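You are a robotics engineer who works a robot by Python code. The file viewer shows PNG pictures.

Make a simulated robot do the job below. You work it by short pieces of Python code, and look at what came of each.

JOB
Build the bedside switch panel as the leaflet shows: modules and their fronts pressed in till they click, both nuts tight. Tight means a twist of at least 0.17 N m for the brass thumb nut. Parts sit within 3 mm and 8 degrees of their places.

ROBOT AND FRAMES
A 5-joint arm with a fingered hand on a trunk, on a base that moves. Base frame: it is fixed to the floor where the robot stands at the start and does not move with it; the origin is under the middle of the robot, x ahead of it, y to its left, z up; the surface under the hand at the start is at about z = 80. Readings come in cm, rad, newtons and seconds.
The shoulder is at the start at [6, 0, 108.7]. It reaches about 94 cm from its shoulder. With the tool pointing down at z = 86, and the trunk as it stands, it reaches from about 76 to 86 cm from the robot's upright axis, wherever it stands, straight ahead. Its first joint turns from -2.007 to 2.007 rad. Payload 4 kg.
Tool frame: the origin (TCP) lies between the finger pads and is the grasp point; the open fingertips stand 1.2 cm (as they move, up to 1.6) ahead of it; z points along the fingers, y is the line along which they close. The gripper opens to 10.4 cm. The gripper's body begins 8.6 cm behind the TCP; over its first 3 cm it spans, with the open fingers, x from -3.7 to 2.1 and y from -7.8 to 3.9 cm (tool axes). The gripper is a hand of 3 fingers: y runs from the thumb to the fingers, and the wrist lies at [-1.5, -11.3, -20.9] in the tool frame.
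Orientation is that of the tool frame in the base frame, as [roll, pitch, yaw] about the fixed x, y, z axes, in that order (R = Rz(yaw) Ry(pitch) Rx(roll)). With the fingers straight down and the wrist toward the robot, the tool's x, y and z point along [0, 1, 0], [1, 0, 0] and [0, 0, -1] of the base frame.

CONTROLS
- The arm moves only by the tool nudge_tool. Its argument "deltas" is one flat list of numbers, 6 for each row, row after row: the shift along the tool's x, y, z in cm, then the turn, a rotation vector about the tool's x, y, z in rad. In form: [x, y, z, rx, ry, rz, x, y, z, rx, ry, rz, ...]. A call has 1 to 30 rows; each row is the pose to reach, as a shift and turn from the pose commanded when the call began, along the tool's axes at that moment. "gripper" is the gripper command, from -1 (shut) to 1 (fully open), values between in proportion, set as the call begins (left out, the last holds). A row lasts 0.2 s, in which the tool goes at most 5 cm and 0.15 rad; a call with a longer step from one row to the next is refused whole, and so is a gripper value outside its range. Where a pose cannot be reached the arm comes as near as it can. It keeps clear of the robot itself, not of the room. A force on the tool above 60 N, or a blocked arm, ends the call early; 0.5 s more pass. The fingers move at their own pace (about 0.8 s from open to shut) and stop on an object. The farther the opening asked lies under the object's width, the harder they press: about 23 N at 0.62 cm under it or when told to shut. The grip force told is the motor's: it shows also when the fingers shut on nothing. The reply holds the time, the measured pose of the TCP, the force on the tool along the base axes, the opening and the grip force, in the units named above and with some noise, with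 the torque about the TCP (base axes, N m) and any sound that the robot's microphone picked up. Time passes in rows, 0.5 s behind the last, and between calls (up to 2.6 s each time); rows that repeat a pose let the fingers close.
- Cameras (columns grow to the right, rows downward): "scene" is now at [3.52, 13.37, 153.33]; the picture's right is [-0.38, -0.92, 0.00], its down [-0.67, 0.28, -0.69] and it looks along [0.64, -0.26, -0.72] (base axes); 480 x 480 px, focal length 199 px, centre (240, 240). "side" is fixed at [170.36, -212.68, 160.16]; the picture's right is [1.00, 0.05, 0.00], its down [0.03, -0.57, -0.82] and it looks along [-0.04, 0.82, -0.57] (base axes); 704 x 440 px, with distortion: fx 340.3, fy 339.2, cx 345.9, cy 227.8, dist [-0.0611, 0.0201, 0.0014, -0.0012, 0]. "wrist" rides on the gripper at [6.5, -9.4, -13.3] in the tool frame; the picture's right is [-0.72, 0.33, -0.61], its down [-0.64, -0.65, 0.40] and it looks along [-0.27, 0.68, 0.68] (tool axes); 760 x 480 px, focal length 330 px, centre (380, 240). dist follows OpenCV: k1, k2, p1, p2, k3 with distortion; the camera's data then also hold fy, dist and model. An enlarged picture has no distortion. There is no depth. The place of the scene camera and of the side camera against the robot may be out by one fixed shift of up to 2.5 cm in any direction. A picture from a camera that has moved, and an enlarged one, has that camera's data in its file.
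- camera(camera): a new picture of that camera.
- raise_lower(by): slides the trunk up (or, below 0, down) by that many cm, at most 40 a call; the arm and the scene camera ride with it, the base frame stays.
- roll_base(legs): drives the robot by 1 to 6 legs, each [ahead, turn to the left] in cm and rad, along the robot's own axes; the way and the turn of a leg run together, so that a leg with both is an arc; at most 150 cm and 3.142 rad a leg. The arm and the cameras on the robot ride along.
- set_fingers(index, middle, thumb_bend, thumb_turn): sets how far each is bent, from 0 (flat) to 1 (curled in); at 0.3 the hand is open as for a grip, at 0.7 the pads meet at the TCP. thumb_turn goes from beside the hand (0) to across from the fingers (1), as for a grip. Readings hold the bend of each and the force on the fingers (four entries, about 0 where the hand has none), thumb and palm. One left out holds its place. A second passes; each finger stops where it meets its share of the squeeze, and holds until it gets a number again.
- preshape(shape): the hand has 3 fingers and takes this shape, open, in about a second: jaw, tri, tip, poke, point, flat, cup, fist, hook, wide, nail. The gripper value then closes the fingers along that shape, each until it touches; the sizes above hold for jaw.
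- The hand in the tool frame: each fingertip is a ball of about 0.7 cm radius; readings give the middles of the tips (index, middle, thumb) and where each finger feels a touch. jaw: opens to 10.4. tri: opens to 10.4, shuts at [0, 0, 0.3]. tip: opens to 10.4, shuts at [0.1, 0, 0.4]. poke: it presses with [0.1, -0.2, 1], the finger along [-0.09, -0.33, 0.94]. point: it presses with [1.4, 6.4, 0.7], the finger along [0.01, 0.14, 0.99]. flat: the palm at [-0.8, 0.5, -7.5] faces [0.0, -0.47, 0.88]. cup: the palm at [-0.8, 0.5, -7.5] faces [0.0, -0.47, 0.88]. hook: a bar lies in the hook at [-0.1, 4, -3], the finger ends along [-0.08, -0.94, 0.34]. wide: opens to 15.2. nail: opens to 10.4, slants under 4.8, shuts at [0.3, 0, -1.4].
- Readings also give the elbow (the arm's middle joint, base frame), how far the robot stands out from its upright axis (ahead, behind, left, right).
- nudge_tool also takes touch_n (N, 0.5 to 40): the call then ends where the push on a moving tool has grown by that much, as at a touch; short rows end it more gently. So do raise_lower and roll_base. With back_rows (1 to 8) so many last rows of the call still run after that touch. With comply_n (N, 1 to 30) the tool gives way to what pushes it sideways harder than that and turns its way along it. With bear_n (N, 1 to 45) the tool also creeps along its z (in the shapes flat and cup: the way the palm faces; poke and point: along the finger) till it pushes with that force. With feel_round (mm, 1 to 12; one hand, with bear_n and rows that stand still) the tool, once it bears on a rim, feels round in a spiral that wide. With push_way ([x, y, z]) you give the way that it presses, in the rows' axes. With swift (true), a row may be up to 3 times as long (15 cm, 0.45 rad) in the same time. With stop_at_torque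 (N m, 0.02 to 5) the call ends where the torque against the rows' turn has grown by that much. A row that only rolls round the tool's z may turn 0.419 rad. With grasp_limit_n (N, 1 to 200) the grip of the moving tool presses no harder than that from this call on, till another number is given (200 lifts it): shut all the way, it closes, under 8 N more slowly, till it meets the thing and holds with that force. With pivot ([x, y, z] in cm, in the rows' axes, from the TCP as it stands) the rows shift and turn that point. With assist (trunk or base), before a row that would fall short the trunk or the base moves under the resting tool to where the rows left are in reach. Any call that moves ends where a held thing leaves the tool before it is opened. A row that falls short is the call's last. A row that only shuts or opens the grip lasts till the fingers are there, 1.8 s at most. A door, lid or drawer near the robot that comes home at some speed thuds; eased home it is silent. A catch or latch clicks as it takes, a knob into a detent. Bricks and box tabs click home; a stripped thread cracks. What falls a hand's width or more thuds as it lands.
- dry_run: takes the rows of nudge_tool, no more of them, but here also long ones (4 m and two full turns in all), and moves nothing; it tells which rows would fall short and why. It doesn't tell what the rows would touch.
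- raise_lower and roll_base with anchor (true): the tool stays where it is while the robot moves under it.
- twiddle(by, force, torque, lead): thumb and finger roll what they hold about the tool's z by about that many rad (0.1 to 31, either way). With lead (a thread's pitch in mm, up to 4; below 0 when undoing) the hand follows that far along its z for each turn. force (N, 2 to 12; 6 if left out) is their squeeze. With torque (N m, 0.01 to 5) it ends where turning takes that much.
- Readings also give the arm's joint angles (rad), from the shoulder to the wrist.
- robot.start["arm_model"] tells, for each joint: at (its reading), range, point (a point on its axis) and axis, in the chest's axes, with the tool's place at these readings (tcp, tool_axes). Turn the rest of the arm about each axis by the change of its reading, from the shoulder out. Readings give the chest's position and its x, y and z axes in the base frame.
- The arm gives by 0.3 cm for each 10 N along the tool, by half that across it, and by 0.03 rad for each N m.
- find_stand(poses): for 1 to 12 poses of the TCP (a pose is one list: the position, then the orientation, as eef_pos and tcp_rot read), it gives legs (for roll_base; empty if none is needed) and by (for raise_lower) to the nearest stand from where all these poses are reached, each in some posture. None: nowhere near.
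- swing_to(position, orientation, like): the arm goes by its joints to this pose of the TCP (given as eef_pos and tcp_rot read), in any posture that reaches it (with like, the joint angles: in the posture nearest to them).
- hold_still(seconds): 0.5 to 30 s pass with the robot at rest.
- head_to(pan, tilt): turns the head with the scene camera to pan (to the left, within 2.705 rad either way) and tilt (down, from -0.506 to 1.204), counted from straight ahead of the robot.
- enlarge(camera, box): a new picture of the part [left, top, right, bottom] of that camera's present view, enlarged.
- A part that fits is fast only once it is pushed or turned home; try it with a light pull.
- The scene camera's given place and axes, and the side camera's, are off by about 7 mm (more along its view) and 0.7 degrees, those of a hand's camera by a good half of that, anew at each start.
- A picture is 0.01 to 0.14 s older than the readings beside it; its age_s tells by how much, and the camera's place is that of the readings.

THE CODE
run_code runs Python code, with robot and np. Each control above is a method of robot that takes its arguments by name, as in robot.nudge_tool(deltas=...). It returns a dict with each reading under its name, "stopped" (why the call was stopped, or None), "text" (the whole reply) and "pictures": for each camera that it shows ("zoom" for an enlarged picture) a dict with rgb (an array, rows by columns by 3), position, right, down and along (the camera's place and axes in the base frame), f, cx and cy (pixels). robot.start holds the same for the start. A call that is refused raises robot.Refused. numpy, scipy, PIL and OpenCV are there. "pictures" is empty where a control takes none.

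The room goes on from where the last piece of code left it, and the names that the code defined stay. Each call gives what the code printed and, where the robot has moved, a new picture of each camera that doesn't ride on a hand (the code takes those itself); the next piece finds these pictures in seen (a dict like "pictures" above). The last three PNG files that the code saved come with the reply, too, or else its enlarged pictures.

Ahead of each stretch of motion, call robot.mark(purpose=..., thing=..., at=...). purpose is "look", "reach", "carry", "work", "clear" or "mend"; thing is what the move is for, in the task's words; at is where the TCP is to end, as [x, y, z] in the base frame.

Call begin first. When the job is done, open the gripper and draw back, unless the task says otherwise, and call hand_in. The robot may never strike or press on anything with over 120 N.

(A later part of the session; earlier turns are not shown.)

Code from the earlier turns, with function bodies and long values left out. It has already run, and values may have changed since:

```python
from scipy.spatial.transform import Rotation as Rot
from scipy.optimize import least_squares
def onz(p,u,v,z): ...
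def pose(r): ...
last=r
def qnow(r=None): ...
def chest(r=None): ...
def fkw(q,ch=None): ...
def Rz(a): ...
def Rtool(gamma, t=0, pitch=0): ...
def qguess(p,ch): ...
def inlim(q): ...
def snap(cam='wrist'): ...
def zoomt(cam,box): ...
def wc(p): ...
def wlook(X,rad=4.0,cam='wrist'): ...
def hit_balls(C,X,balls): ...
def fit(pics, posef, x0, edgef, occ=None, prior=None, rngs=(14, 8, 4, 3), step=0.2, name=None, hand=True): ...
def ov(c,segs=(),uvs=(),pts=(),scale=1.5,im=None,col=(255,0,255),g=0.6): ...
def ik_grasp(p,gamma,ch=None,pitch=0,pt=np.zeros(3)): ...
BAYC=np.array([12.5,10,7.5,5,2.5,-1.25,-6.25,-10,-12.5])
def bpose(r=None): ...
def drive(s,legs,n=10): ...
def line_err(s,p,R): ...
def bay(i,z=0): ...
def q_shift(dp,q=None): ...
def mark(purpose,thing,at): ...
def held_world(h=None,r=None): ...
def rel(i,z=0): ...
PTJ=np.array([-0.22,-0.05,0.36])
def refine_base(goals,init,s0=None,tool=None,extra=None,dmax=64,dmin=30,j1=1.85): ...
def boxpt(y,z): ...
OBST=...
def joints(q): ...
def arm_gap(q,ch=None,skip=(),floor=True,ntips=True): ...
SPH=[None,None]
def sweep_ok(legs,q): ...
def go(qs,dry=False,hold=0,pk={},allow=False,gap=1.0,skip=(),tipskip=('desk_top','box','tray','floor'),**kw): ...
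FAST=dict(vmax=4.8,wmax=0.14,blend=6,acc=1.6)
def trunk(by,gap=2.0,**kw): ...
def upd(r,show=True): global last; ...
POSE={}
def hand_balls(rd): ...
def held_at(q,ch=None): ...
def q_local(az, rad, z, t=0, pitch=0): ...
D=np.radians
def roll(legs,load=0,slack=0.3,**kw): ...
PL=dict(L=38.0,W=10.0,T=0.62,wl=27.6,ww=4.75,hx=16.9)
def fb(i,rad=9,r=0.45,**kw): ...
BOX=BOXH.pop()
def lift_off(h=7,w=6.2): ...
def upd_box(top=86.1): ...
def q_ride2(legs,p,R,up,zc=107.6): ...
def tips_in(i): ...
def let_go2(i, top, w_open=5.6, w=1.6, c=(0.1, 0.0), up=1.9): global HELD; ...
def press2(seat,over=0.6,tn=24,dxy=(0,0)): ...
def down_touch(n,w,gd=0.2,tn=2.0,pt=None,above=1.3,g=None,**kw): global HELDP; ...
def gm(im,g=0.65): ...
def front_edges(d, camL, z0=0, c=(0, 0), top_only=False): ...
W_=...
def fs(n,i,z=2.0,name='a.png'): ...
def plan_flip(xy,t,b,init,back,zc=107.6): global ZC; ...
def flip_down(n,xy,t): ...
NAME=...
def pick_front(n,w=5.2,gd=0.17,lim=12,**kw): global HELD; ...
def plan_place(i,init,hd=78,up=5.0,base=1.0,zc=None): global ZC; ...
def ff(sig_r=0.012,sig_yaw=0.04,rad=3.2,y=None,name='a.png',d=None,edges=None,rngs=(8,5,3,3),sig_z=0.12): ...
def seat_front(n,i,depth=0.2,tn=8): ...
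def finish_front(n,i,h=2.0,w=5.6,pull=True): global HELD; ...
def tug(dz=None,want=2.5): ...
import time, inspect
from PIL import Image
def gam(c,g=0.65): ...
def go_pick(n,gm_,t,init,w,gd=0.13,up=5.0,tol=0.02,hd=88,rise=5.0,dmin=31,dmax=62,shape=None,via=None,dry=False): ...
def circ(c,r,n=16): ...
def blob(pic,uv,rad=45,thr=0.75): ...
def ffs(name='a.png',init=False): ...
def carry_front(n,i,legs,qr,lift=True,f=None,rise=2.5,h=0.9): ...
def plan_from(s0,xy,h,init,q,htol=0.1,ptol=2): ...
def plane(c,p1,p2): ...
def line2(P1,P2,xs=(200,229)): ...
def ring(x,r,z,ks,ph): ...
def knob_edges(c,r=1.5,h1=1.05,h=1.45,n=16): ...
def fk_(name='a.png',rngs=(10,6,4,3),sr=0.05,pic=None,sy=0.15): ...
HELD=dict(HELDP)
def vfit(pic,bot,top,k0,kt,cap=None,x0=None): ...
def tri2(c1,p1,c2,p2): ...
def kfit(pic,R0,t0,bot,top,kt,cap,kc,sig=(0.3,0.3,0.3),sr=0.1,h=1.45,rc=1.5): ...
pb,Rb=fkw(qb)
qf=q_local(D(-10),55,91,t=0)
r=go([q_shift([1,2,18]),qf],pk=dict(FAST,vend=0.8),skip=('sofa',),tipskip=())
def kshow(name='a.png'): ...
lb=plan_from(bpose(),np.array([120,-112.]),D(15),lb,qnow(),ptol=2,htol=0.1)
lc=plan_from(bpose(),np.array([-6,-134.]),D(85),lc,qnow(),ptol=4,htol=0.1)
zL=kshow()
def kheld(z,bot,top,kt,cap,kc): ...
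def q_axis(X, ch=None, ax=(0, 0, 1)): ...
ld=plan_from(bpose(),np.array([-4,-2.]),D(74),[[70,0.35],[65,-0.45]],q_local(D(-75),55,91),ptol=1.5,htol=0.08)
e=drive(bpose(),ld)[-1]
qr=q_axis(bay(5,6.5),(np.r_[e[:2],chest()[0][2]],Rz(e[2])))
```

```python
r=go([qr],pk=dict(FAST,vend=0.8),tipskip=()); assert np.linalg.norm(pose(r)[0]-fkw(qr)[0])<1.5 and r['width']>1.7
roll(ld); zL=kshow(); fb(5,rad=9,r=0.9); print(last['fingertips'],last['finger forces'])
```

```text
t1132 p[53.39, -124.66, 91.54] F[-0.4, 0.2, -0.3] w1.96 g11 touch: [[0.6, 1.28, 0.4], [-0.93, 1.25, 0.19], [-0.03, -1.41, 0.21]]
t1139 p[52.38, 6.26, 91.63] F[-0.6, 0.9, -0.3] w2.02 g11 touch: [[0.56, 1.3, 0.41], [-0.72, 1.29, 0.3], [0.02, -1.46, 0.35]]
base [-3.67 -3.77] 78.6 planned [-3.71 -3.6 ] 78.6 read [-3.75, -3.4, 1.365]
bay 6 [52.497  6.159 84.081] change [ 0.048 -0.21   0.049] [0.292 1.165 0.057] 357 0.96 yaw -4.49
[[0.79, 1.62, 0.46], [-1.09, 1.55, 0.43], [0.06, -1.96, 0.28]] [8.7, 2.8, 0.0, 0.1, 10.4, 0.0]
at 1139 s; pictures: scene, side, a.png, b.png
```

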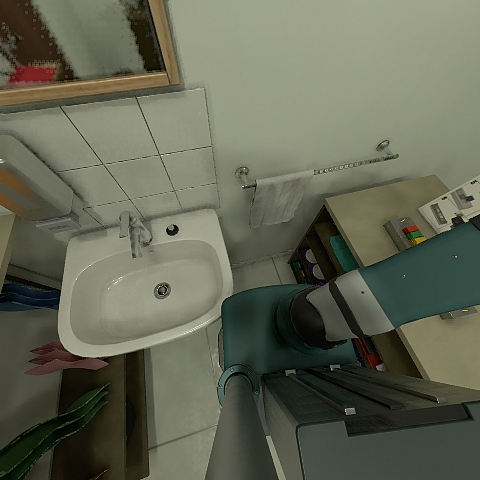

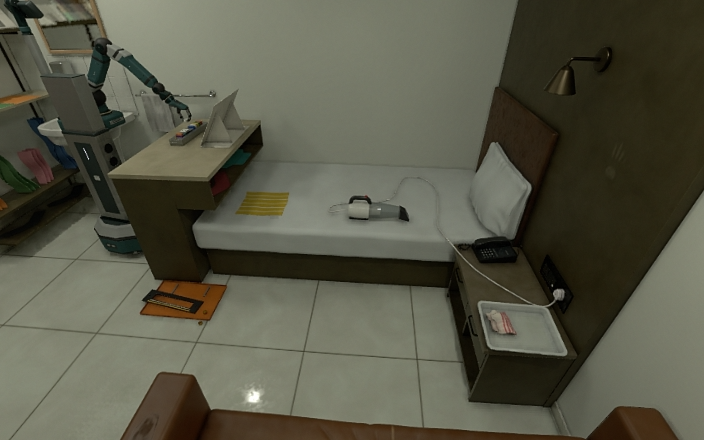

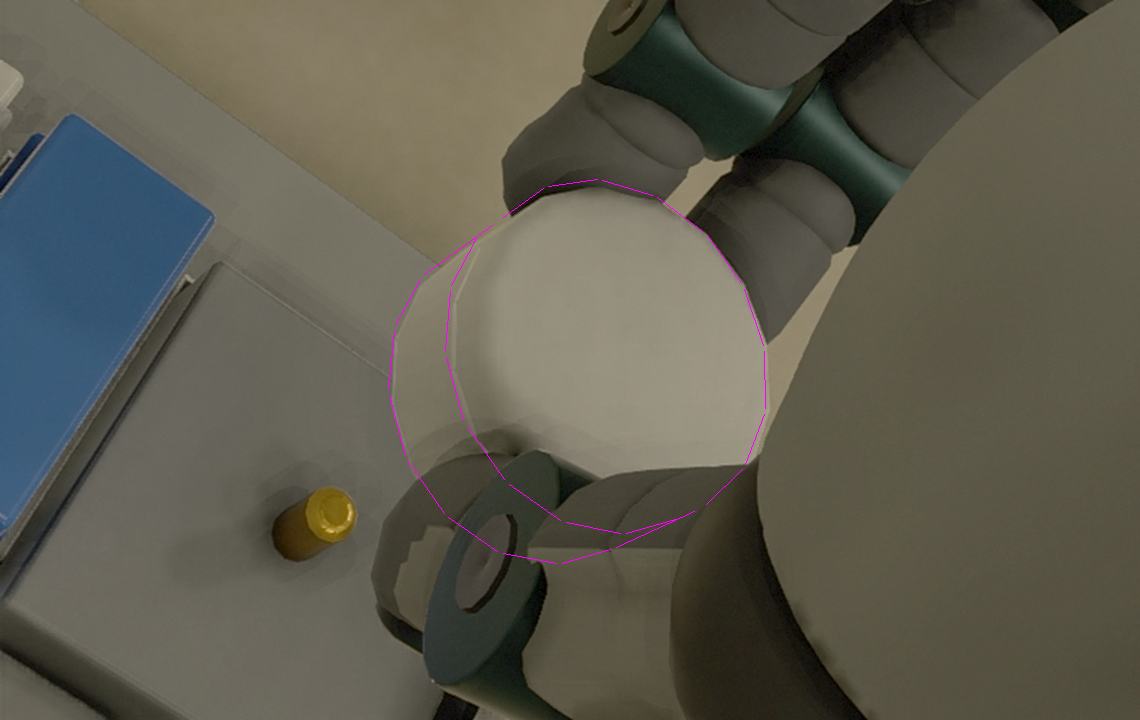

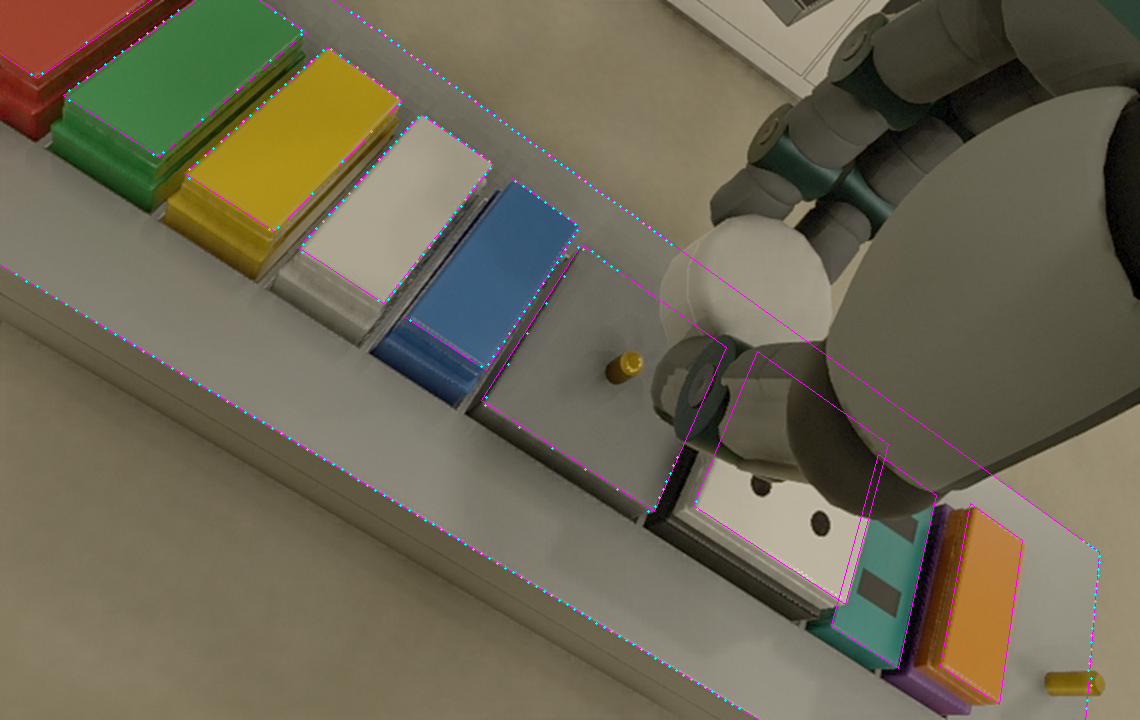

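```python
print(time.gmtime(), last['clock'], pose(last)[0], last['width'])
def fk2(name='a.png',rngs=(7,5,3,3),sr=0.06,sy=0.12,pic=None):
    Rw,tw=held_world(); pic=pic or wlook(tw+Rw[:,2]*0.7,2.8); pp,R=pose(pic['read']); H=dict(HELD); cz=np.array([0,0,0.9]); cam=wc(pic)
    def hp(x): Rh=H['R']@Rot.from_rotvec(x[3:6]).as_matrix(); return Rh,H['t']+H['R']@cz+x[:3]-Rh@cz
    def posef(x): Rh,th=hp(x); return R@Rh,pp+R@th
    Bs=hand_balls(pic['read']); Bs=np.array([b for b in Bs if (R.T@(np.array(b[:3])-pp))[1]<-0.8]) if np.ndim(Bs)==2 else Bs
    x,info=fit([(pic,cam)],posef,np.full(6,1e-3),knob_edges,occ=lambda C,X:hit_balls(C,X,Bs),hand=False,prior=lambda x:np.repeat(np.r_[x[:3]/sy,x[3:5]/sr,x[5]/0.2]/3,16),rngs=rngs,name=name,step=0.06)
    HELD['R'],HELD['t']=hp(x); print('held origin',HELD['t'].round(3),'centre',(HELD['t']+HELD['R']@cz).round(3),'axis',HELD['R'][:,2].round(3),'change',x[:3].round(2),np.degrees(x[3:]).round(1),info['n']-96,info['inl'],None if info['sd'] is None else info['sd'].round(3)); return pic
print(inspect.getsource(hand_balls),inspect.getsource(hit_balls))
fk2(); fk2();
cL=wc(zL); Rb=Rz(BOX[2])
print('shaft top',Rb.T@(onz(cL,331/1.5,514/1.5,bay(5,2.0)[2])-bay(5,2.0)),'foot',Rb.T@(onz(cL,298/1.5,535/1.5,bay(5,1.0)[2])-bay(5,1.0)))
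```

```text
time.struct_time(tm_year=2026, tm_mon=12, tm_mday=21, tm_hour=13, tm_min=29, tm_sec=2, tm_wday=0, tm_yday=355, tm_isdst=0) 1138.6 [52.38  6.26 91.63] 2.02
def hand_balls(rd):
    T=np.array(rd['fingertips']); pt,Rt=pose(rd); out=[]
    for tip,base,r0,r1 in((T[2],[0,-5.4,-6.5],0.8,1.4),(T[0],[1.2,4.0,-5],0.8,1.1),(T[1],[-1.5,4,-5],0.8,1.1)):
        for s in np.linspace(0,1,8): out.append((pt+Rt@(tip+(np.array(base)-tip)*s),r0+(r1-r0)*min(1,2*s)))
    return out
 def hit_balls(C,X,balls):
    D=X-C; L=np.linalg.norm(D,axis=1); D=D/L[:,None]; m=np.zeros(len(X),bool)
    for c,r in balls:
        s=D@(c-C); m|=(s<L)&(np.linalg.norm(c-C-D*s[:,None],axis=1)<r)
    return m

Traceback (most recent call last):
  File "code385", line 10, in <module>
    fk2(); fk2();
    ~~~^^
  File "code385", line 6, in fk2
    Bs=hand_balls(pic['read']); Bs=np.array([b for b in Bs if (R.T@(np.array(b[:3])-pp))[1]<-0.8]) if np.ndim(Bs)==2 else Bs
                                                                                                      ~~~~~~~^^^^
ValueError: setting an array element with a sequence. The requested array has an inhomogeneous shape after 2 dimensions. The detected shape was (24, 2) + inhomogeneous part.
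at 1139 s; pictures: 1695_zoom.png
```

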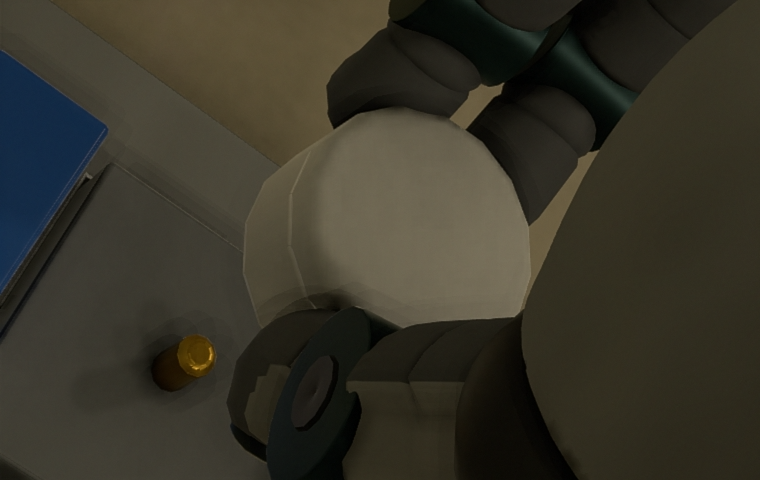

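```python
def fk2(name='a.png',rngs=(7,5,3,3),sr=0.06,sy=0.12,pic=None):
    Rw,tw=held_world(); pic=pic or wlook(tw+Rw[:,2]*0.7,2.8); pp,R=pose(pic['read']); H=dict(HELD); cz=np.array([0,0,0.9]); cam=wc(pic)
    def hp(x): Rh=H['R']@Rot.from_rotvec(x[3:6]).as_matrix(); return Rh,H['t']+H['R']@cz+x[:3]-Rh@cz
    def posef(x): Rh,th=hp(x); return R@Rh,pp+R@th
    Bs=[(c,min(r,0.9)) for c,r in hand_balls(pic['read'])[:5]]
    x,info=fit([(pic,cam)],posef,np.full(6,1e-3),knob_edges,occ=lambda C,X:hit_balls(C,X,Bs),hand=False,prior=lambda x:np.repeat(np.r_[x[:3]/sy,x[3:5]/sr,x[5]/0.2]/3,16),rngs=rngs,name=name,step=0.06)
    HELD['R'],HELD['t']=hp(x); print('held origin',HELD['t'].round(3),'centre',(HELD['t']+HELD['R']@cz).round(3),'axis',HELD['R'][:,2].round(3),'change',x[:3].round(2),np.degrees(x[3:]).round(1),info['n']-96,info['inl'],None if info['sd'] is None else info['sd'].round(3)); return pic
kheld(zL,[(422,286),(394,338),(391,404),(411,466)],[(479,245),(456,300),(454,367),(478,438)],0,[(545,192),(601,186),(659,200),(711,237),(749,291),(769,355),(768,416),(750,466)],-1)
fk2(); fk2();
cL=wc(zL); Rb=Rz(BOX[2])
print('shaft top',Rb.T@(onz(cL,331/1.5,514/1.5,bay(5,2.0)[2])-bay(5,2.0)),'foot',Rb.T@(onz(cL,298/1.5,535/1.5,bay(5,1.0)[2])-bay(5,1.0)))
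```

```text
res 1.14 [-0.071 -0.032  0.062  0.009 -0.021  0.032]
held [-0.22  -0.018  1.126] [ 0.065  0.013 -0.998]
held origin [-0.15  -0.111  0.998] centre [-0.113 -0.092  0.098] axis [ 0.041  0.02  -0.999] change [ 0.05 -0.09 -0.13] [ 0.6 -1.3  1.5] 155 0.94 [0.007 0.013 0.019 0.005 0.003 0.013]
held origin [-0.155 -0.104  1.007] centre [-0.115 -0.081  0.108] axis [ 0.044  0.025 -0.999] change [-0.    0.01  0.01] [0.2 0.2 0.3] 152 0.93 [0.007 0.012 0.017 0.005 0.003 0.013]
shaft top [-0.048  0.029  0.   ] foot [ 0.013 -0.018  0.   ]
at 1139 s; pictures: a.png
```

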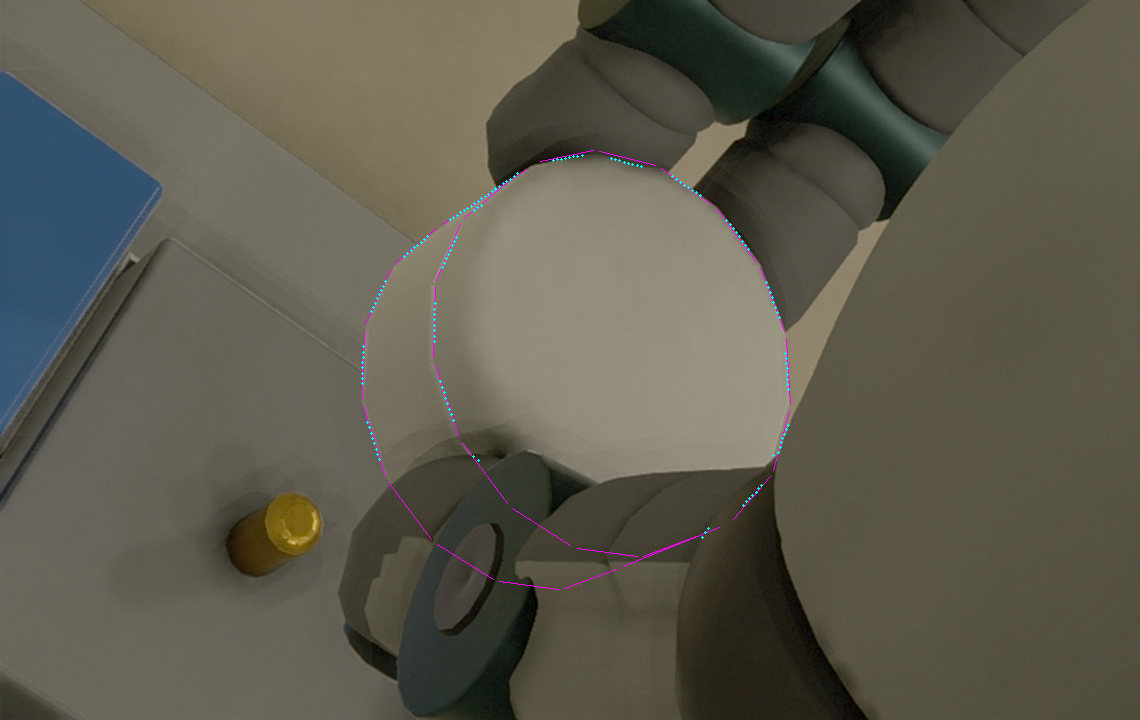

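```python
HELD['t']=np.array([-0.17,-0.09,1.03])
r=go([q_axis(bay(5,4.0)),q_axis(bay(5,2.55))],pk=dict(vmax=2,vend=0.25,acc=0.5,blend=1.0),hold=1,skip=('box',))
t_keep=HELD['t'].copy(); fk2(); fb(5,rad=7)
print(rel(5,2.0)[0],held_world()[0][:,2]); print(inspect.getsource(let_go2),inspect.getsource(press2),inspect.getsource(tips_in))
```

```text
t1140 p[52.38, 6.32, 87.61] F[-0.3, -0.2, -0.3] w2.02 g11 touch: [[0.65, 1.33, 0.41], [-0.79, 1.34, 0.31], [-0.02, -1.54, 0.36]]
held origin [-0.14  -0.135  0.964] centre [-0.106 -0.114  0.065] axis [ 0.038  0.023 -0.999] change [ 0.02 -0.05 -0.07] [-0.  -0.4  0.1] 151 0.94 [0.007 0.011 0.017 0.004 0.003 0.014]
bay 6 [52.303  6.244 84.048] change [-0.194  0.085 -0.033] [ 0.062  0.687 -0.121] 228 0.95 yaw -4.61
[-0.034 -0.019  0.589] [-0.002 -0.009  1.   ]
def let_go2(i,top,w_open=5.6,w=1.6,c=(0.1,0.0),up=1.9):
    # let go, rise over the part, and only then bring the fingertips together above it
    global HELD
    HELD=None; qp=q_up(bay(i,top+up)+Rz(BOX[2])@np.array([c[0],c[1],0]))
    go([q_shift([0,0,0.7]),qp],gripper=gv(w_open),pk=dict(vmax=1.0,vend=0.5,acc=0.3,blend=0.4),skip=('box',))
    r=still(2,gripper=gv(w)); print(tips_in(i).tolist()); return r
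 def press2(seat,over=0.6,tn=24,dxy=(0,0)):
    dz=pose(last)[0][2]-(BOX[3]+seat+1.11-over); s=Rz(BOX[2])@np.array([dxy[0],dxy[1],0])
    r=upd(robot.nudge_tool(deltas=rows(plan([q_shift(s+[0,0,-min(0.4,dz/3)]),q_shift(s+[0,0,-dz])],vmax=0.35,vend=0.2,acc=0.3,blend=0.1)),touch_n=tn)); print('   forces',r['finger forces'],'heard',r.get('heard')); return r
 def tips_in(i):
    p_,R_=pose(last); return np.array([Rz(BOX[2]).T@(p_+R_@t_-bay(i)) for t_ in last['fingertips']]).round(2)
at 1140 s; pictures: scene, side, a.png, b.png
```

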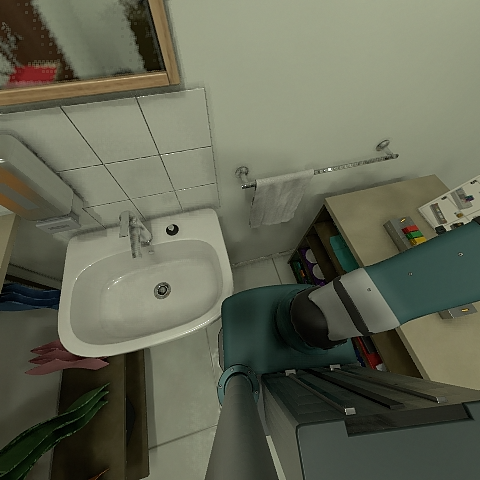

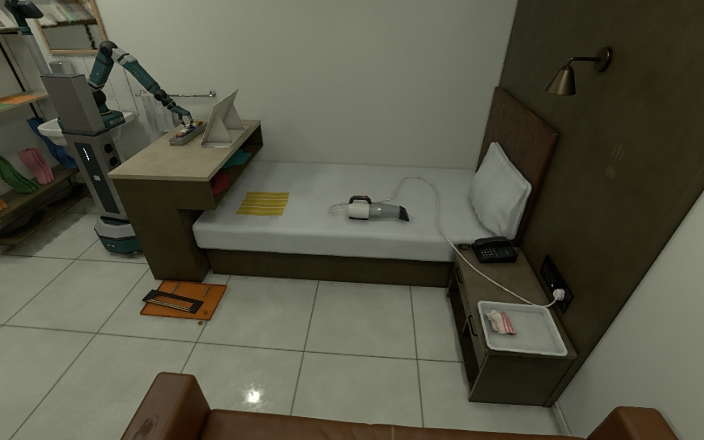

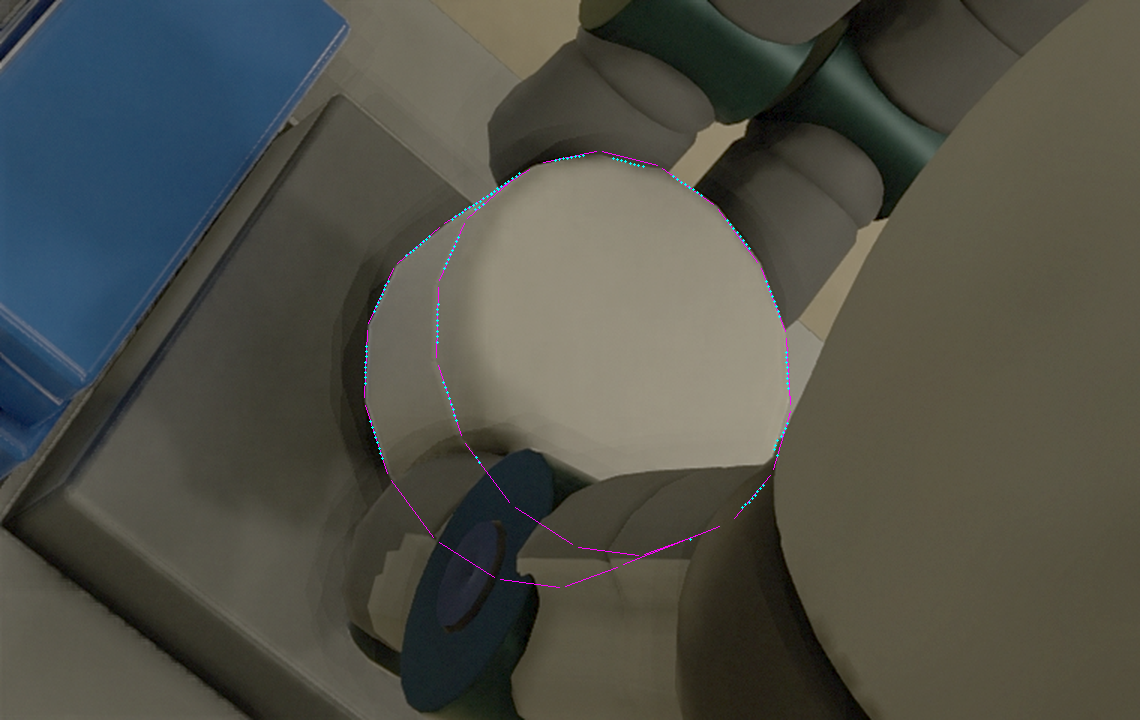

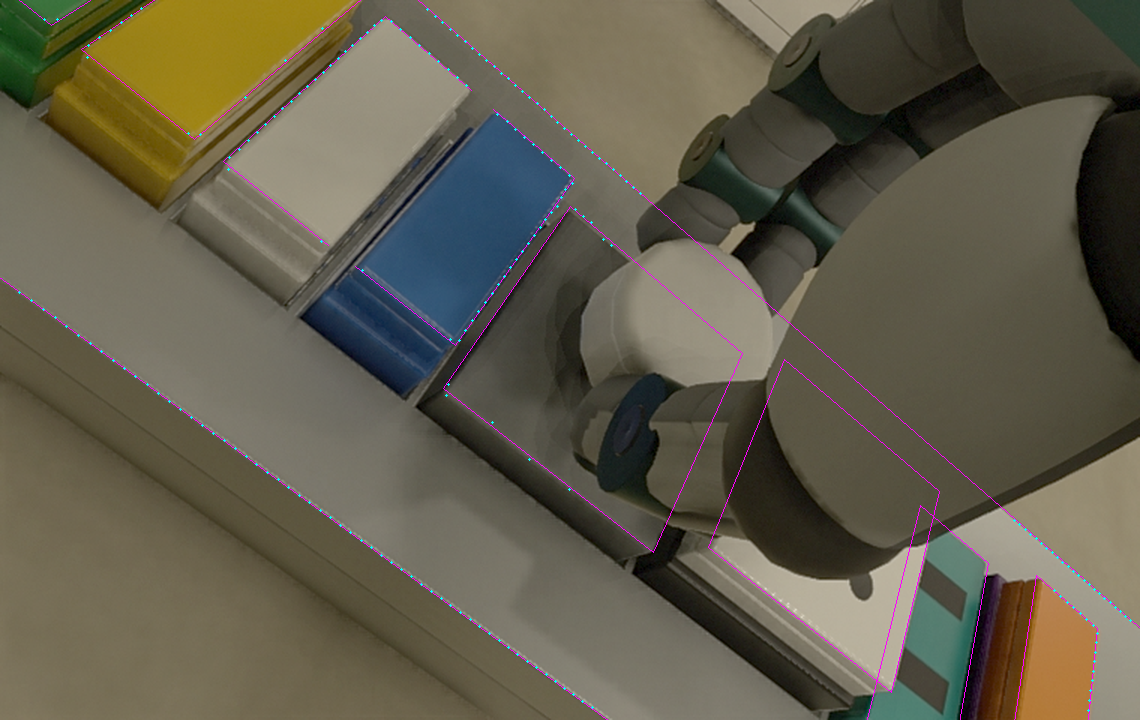

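```python
HELD['t']=(HELD['t']+t_keep)/2
mark('work','knob',bay(5,2.1))
d=rel(5,1.0)[0]; corr=Rz(BOX[2])@np.array([-d[0],-d[1],0])
r=go([q_shift(corr+[0,0,-0.3]),q_shift(corr+[0,0,-d[2]-0.1])],touch_n=5,pk=dict(vmax=0.3,vend=0.2,acc=0.3,blend=0.1),skip=('box',))
print(rel(5,1.0)[0],r['finger forces'],r.get('heard'),tips_in(5).tolist())
fk2(); fb(5,rad=7); print(rel(5,1.0)[0],held_world()[0][:,2])
```

```text
t1142 p[52.32, 6.36, 86.27] F[0.4, 0.0, 0.8] w1.99 g11 touch: [[0.59, 1.26, 0.45], [-0.87, 1.28, 0.2], [0.0, -1.49, 0.4]] heard: snap stopped: stopped in row 6: the force on the tool changed by as much as was asked; the commanded pose now lies on the ro
[-0.075  0.003  0.216] [9.0, 2.7, 0.0, 0.0, 11.6, 0.0] snap [[1.58, 1.03, 1.84], [1.74, -0.77, 1.82], [-2.03, 0.19, 1.87]]
held origin [-0.109 -0.143  1.011] centre [-0.075 -0.091  0.113] axis [ 0.038  0.058 -0.998] change [0.05 0.   0.02] [ 1.9  0.3 -2.6] 152 0.92 [0.008 0.014 0.019 0.004 0.004 0.012]
bay 6 [52.272  6.253 84.162] change [-0.032  0.009  0.113] [0.096 0.903 0.064] 258 0.97 yaw -4.55
[-0.075  0.042  0.09 ] [ 0.034 -0.01   0.999]
at 1142 s; pictures: scene, side, a.png, b.png
```

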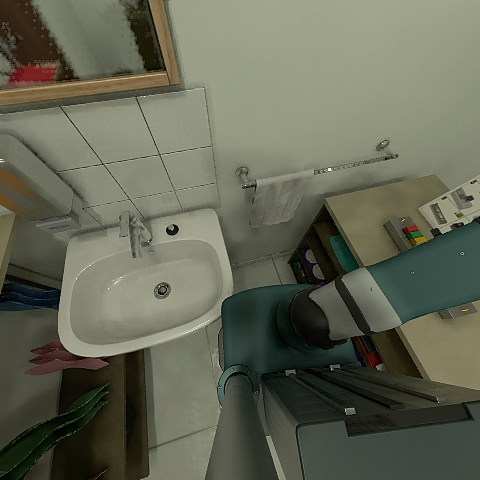

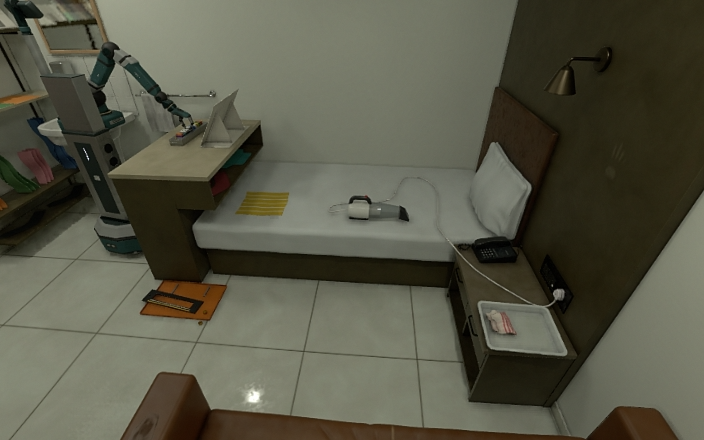

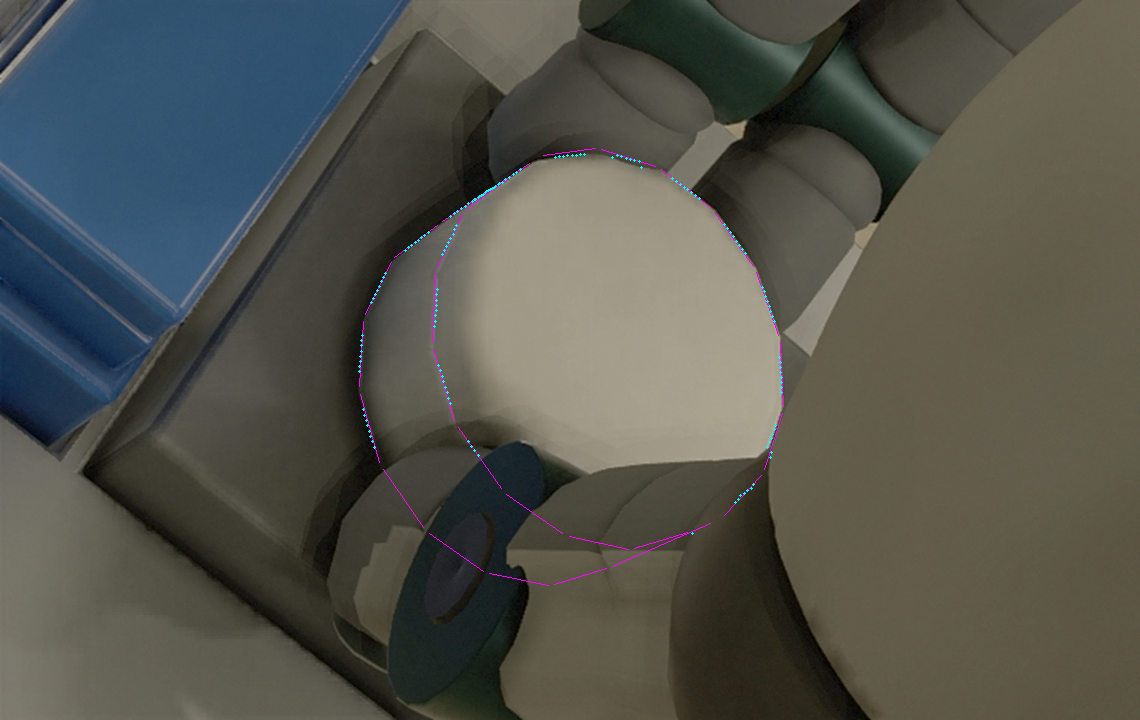

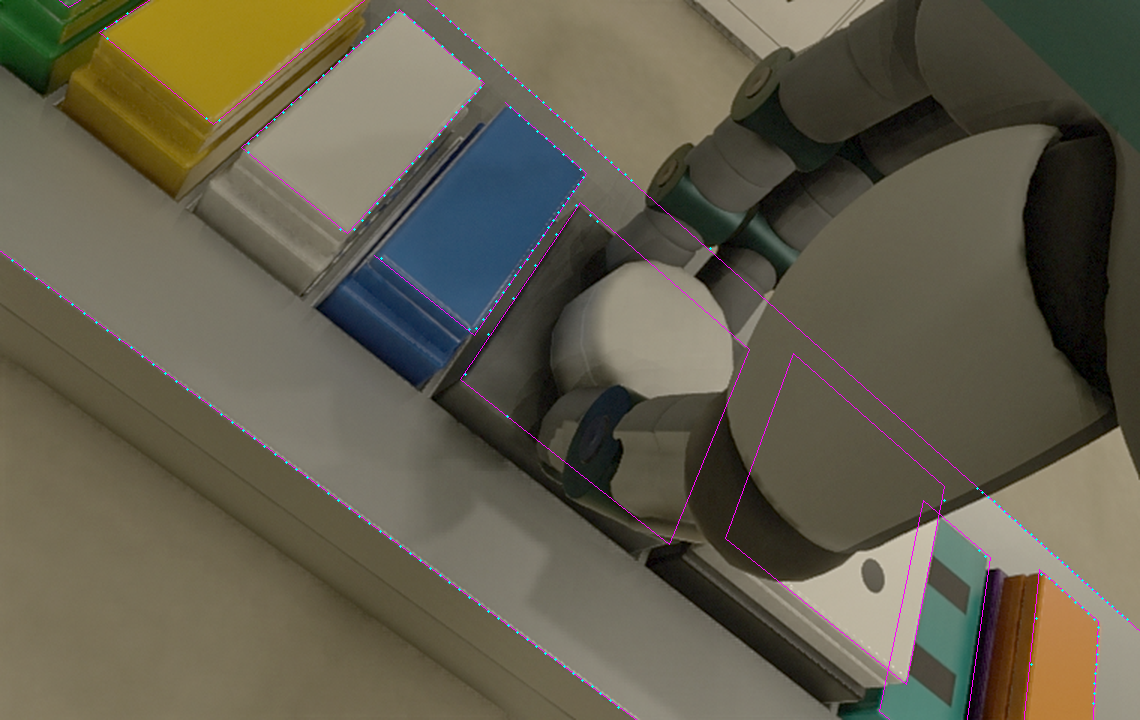

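```python
finish_front('knob',5,h=2.5,w=4.2)
POSE['knob']=(Rz(0),bay(5,1.0))
zk=wlook(bay(5,1.7),3.2); c=dict(wc(zk)); c['rgb']=zk['rgb']; tk=bay(5,1.0)
ov(c,[(a+tk,b+tk) for a,b in knob_edges(c['position']-tk)]).save('a.png'); POSE.pop('knob')
print(PL); print(BAYC, BOX)
```

```text
t1143 p[52.32, 6.36, 86.3] F[-0.06, -0.06, -1.95] w1.98 g11 touch: [[0.64, 1.31, 0.43], [-0.86, 1.29, 0.17], [0.06, -1.45, 0.29]]
t1144 p[52.44, 6.45, 86.39] F[-0.02, 0.1, -0.72] w4.12 g0
t1146 p[52.51, 6.42, 92.45] F[0.2, -0.2, 0.4] w4.12 g0
bay 6 [52.45   6.258 84.151] change [ 0.178  0.005 -0.01 ] [0.235 1.041 0.016] 362 0.96 yaw -4.53
{'L': 38.0, 'W': 10.0, 'T': 0.62, 'wl': np.float64(26.91248410455586), 'ww': np.float64(4.678303833091925), 'hx': np.float64(16.92804343921556)}
[ 12.5   10.     7.5    5.     2.5   -1.25  -6.25 -10.   -12.5 ] [52.549  7.504 -0.079 84.151]
at 1146 s; pictures: scene, side, b.png, a.png
```

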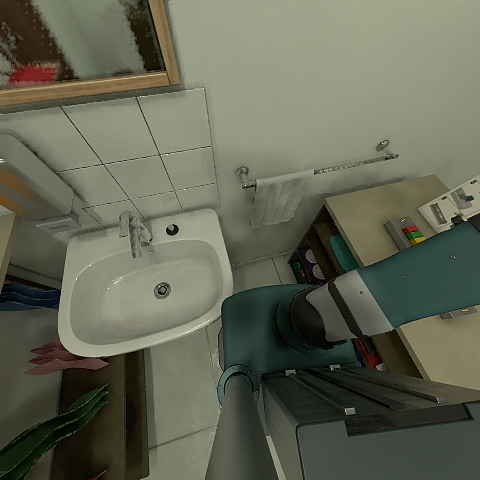

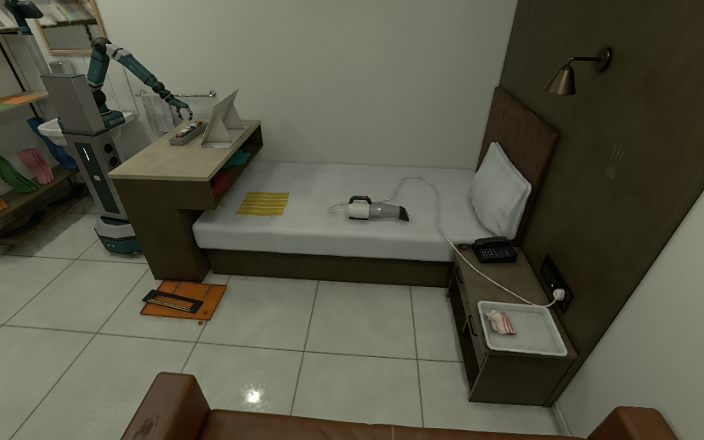

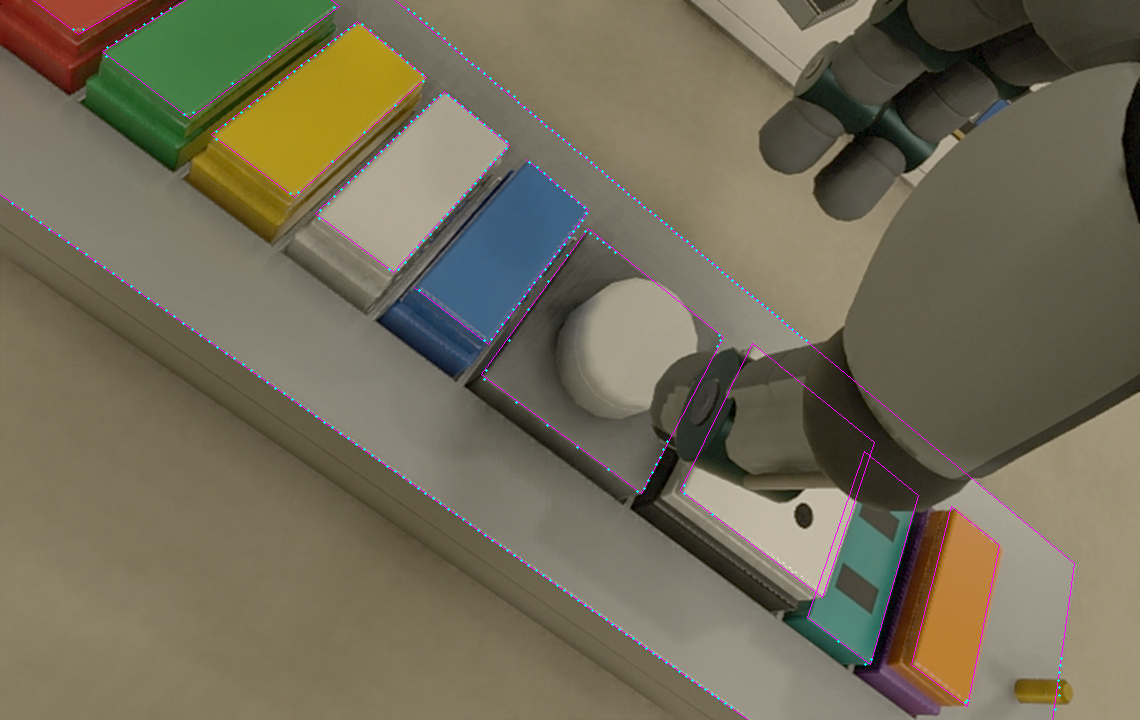

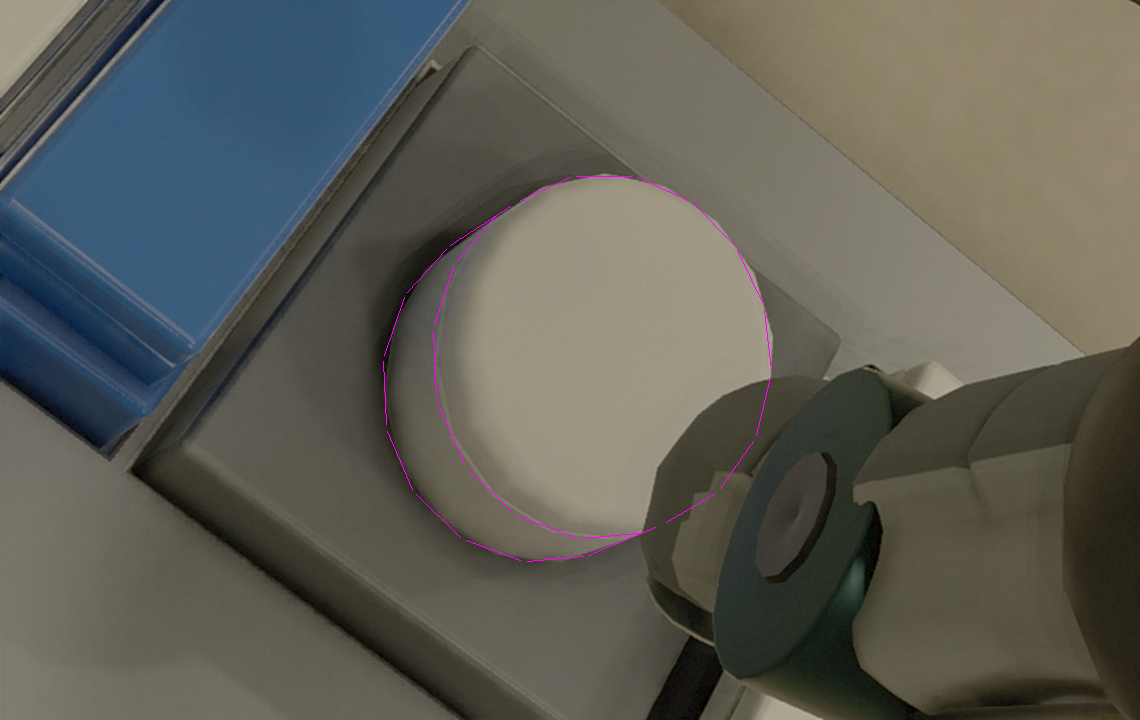

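```python
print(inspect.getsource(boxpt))
ims=[]
for sgn in (-1,1):
    X=boxpt([0,17*sgn,0.8]) if True else None
    z=wlook(X,2.0); c=dict(wc(z)); c['rgb']=z['rgb']
    segs=[(boxpt(a),boxpt(b)) for zz in (0,1.65) for a,b in circ([0,17*sgn,zz],0.3)]
    ims.append(ov(c,segs,scale=1.0))
W_=Image.new('RGB',(1520,480)); W_.paste(ims[0],(0,0)); W_.paste(ims[1],(760,0)); W_.save('a.png')
Image.fromarray(gm(snap('wrist')['rgb'])).save('b.png')
```

```text
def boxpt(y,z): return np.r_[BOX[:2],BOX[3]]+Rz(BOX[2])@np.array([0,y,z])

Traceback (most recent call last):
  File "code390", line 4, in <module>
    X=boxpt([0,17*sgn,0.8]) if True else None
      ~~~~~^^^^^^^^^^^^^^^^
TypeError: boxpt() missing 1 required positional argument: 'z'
at 1146 s; pictures: none, as the robot has not moved
```

```python
def bw(P): return np.asarray(P,float)@Rz(BOX[2]).T+np.r_[BOX[:2],BOX[3]]
ims=[]
for sgn in (-1,1):
    z=wlook(bw([0,17*sgn,0.8]),2.0); c=dict(wc(z)); c['rgb']=z['rgb']
    segs=[(bw(a),bw(b)) for zz in (0,1.65) for a,b in circ([0,17*sgn,zz],0.3)]
    ims.append(ov(c,segs,scale=1.0))
W_=Image.new('RGB',(1520,480)); W_.paste(ims[0],(0,0)); W_.paste(ims[1],(760,0)); W_.save('a.png')
Image.fromarray(gm(snap('wrist')['rgb'])).save('b.png')
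```

```text
at 1146 s; pictures: a.png, b.png
```

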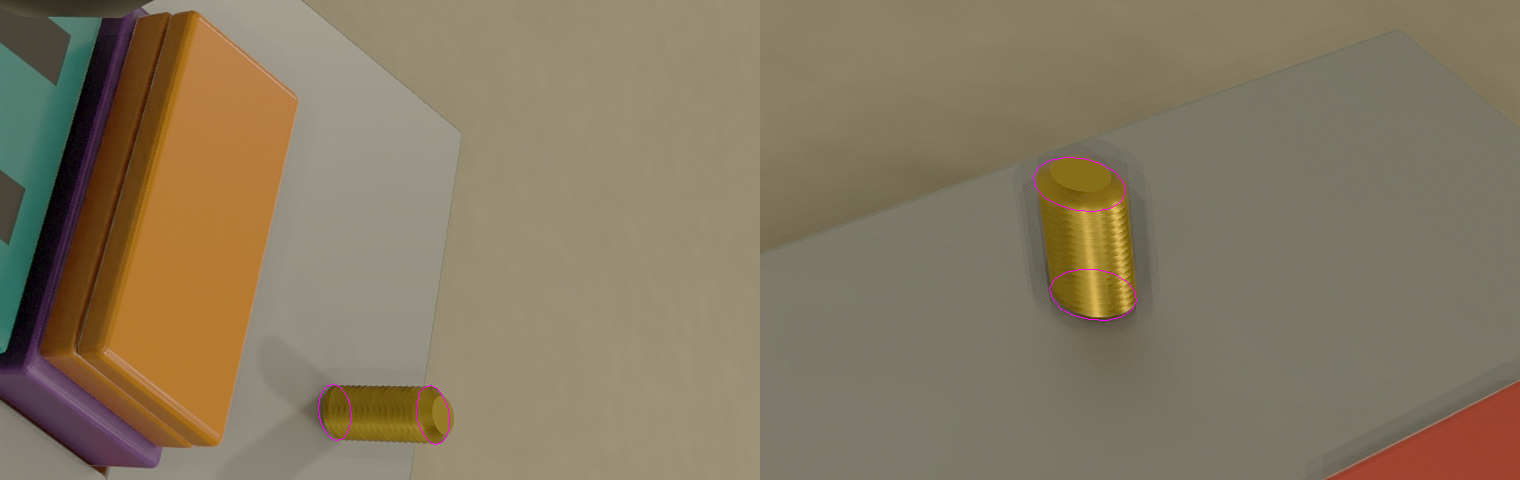

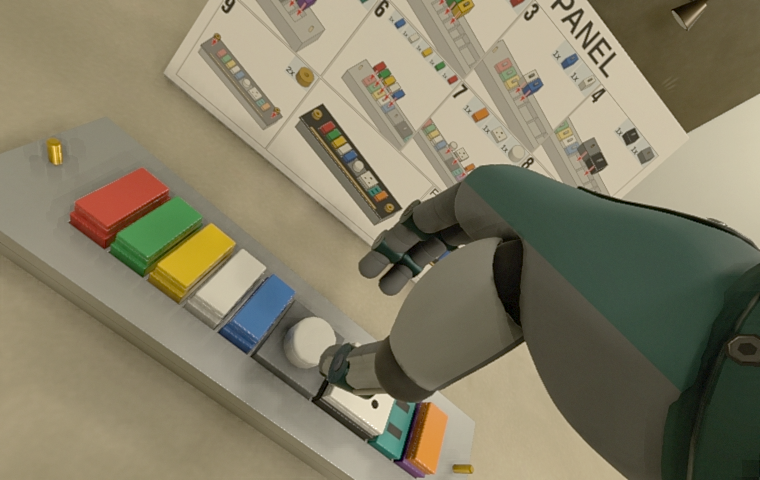

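```python
upd_box(86.7)
PC=np.array([54.0,-71.3,1.1]); Rg=Rtool(D(79.5),0); g=(PC-Rg@PTJ,Rg); SPH[1]=None
for init in ([[-75,0.3],[-85,1.2]],[[-60,0.2],[-45,0.6],[-55,0.6]]):
    legs=refine_base([(*g,0.003)],init,tool=qnow(),dmin=38,dmax=46)
    if legs:
        e=drive(bpose(),legs)[-1]; chl=(np.r_[e[:2],67.5],Rz(e[2])); q=ik_grasp(PC,D(79.5),ch=chl,pt=PTJ)[0]; print(q.round(2),arm_gap(q,chl,ntips=False,skip=('plate','tray')),np.linalg.norm(joints(q)[0][3]-joints(q)[0][1]))
```

```text
legs [[-70.17, 0.4157], [-81.08, 1.1147]] cost 158 viol -0.000 end [  50.7 -128.3] 166 [(-0.2, 45.1, 87)]
[ 1.52  1.82  1.05 -0.38 -0.  ] (3.8, 'floor', 'thumbIP') 63.76211922579063
legs [[-77.63, 0.4705], [-42.34, 0.7119], [-30.99, 0.1328]] cost 157 viol -0.000 end [  50.3 -129.5] 154 [(-0.2, 45.0, 75)]
[ 1.3   1.82  1.06 -0.38 -0.  ] (3.8, 'floor', 'thumbIP') 63.716591694107834
at 1146 s; pictures: none, as the robot has not moved
```

```python
NAME['plate']='cover plate'; mark('reach','cover plate',g[0])
a_,t_=legs[-1]; roll(legs[:2])
l2=refine_base([(*g,0.0)],[legs[2]],tool=qnow(),dmin=38,dmax=47); roll(l2); print('line',np.degrees(line_err(bpose(),*g)[0]))
pc,Rc=chest(); chl=(pc+[0,0,-40],Rc)
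qr=ik_grasp(PC+[0,0,10],D(79.5),ch=chl,pt=PTJ)[0]
upd(robot.preshape(shape='wide'))
r=go([qr],pk=dict(FAST,vend=0.8),tipskip=(),gripper=0.62); assert np.linalg.norm(pose(r)[0]-fkw(qr)[0])<1.5
trunk(-40); print(last['fingertips'],last['width'])
fP=snap('wrist'); Image.fromarray(gm(fP['rgb'])).resize((1140,720),Image.LANCZOS).save('a.png')
```

```text
t1153 p[35.8, -57.99, 92.41] F[-0.9, -0.2, 0.1] w4.12 g0
base [  23.27 -113.74] 145.7 planned [  23.41 -114.07] 146.4 read [23.16, -113.98, 2.542]
legs [[-31.42, 0.1419]] cost 32 viol -0.000 end [  50.4 -129.6] 154 [(-0.0, 45.0, 74)]
t1155 p[54.89, -72.63, 92.39] F[-0.7, 0.3, -0.2] w4.12 g0
base [  50.24 -129.58] 153.7 planned [  50.39 -129.56] 153.8 read [50.61, -129.5, 2.682]
line -0.18131219746408708
t1156 p[54.96, -72.63, 92.56] F[-0.2, 0.1, 0.2] w14.95 g0
t1158 p[53.79, -71.02, 51.65] F[0.8, -0.3, 0.0] w12.30 g0
t1164 p[53.76, -71.13, 11.66] F[-0.6, 0.0, -0.8] w12.30 g0
[[0.62, 6.82, -0.35], [-1.04, 6.77, -0.12], [-0.05, -6.92, -0.42]] 12.3
at 1164 s; pictures: scene, side, a.png
```

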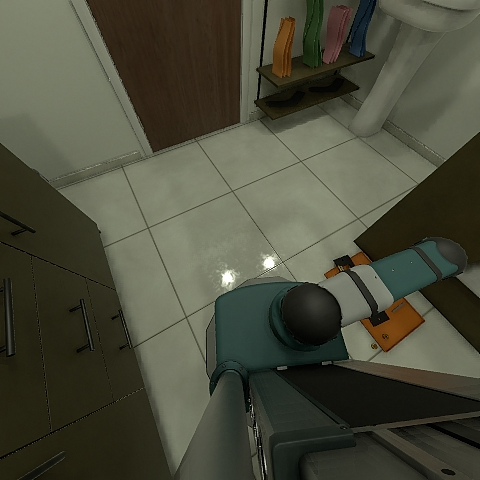

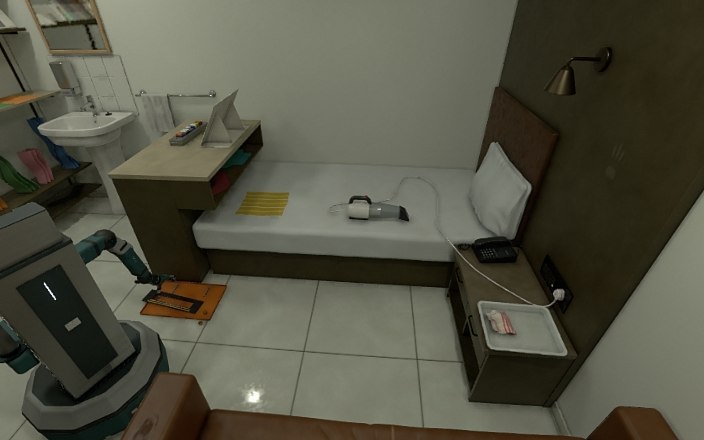

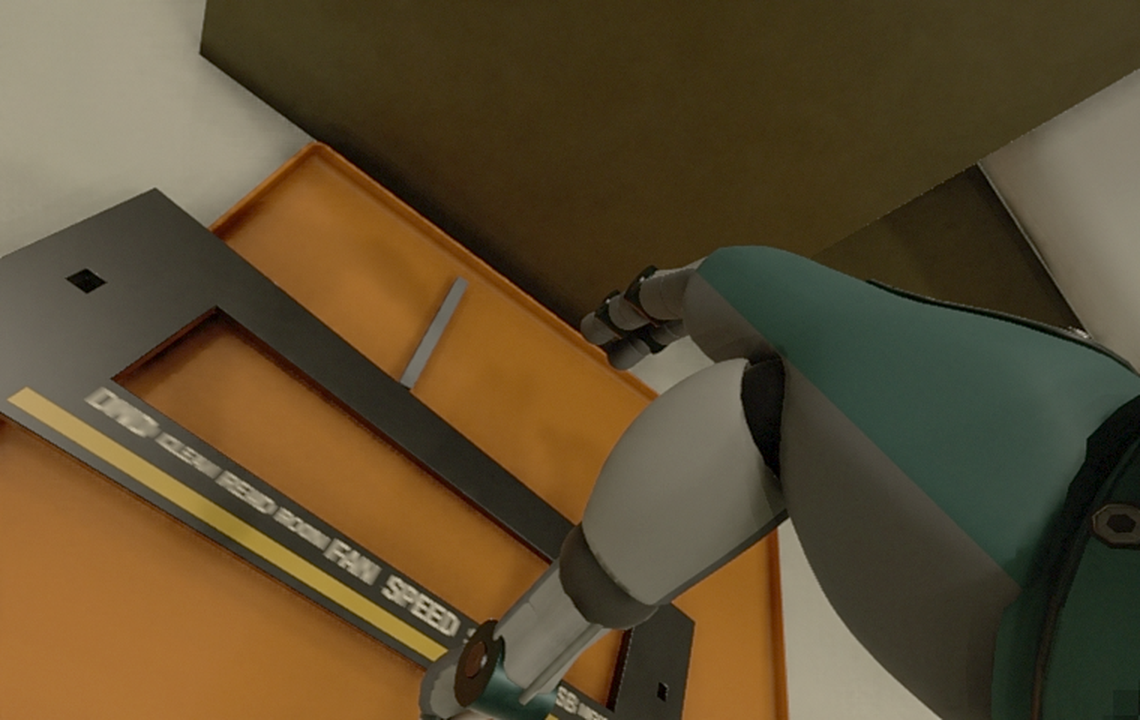

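```python
cP=wc(fP)
for nm,uv,z in (('farL',(157,187),2.0),('winFL',(218,306),1.8),('winNL',(111,380),1.8),('holeL',(85.5,280.5),1.9),('farR',(694,623),1.1),('holeR',(663,691),1.1),('rail a',(405,385),1.0),('rail b',(461,282),1.0)):
    print(nm,onz(cP,uv[0]/1.5,uv[1]/1.5,z).round(2))
zPl=zoomt('wrist',[0,110,285,290]); zPr=zoomt('wrist',[340,380,498,480]); zsc=wlook(np.array([56,-66,1.]),16,cam='scene'); zsd=wlook(np.array([56,-66,1.]),16,cam='side')
Image.fromarray(gm(zPl['rgb'])).resize((1140,720),Image.LANCZOS).save('a.png'); Image.fromarray(gm(zPr['rgb'])).resize((1140,720),Image.LANCZOS).save('b.png'); Image.fromarray(gm(zsd['rgb'])).save('c.png')
```

```text
farL [ 36.47 -62.82   2.  ]
winFL [ 41.31 -66.45   1.8 ]
winNL [ 40.36 -71.2    1.8 ]
holeL [ 37.44 -68.2    1.9 ]
farR [ 73.91 -70.12   1.1 ]
holeR [ 71.39 -74.5    1.1 ]
rail a [ 50.2  -64.92   1.  ]
rail b [ 50.43 -56.28   1.  ]
at 1164 s; pictures: a.png, b.png, c.png
```

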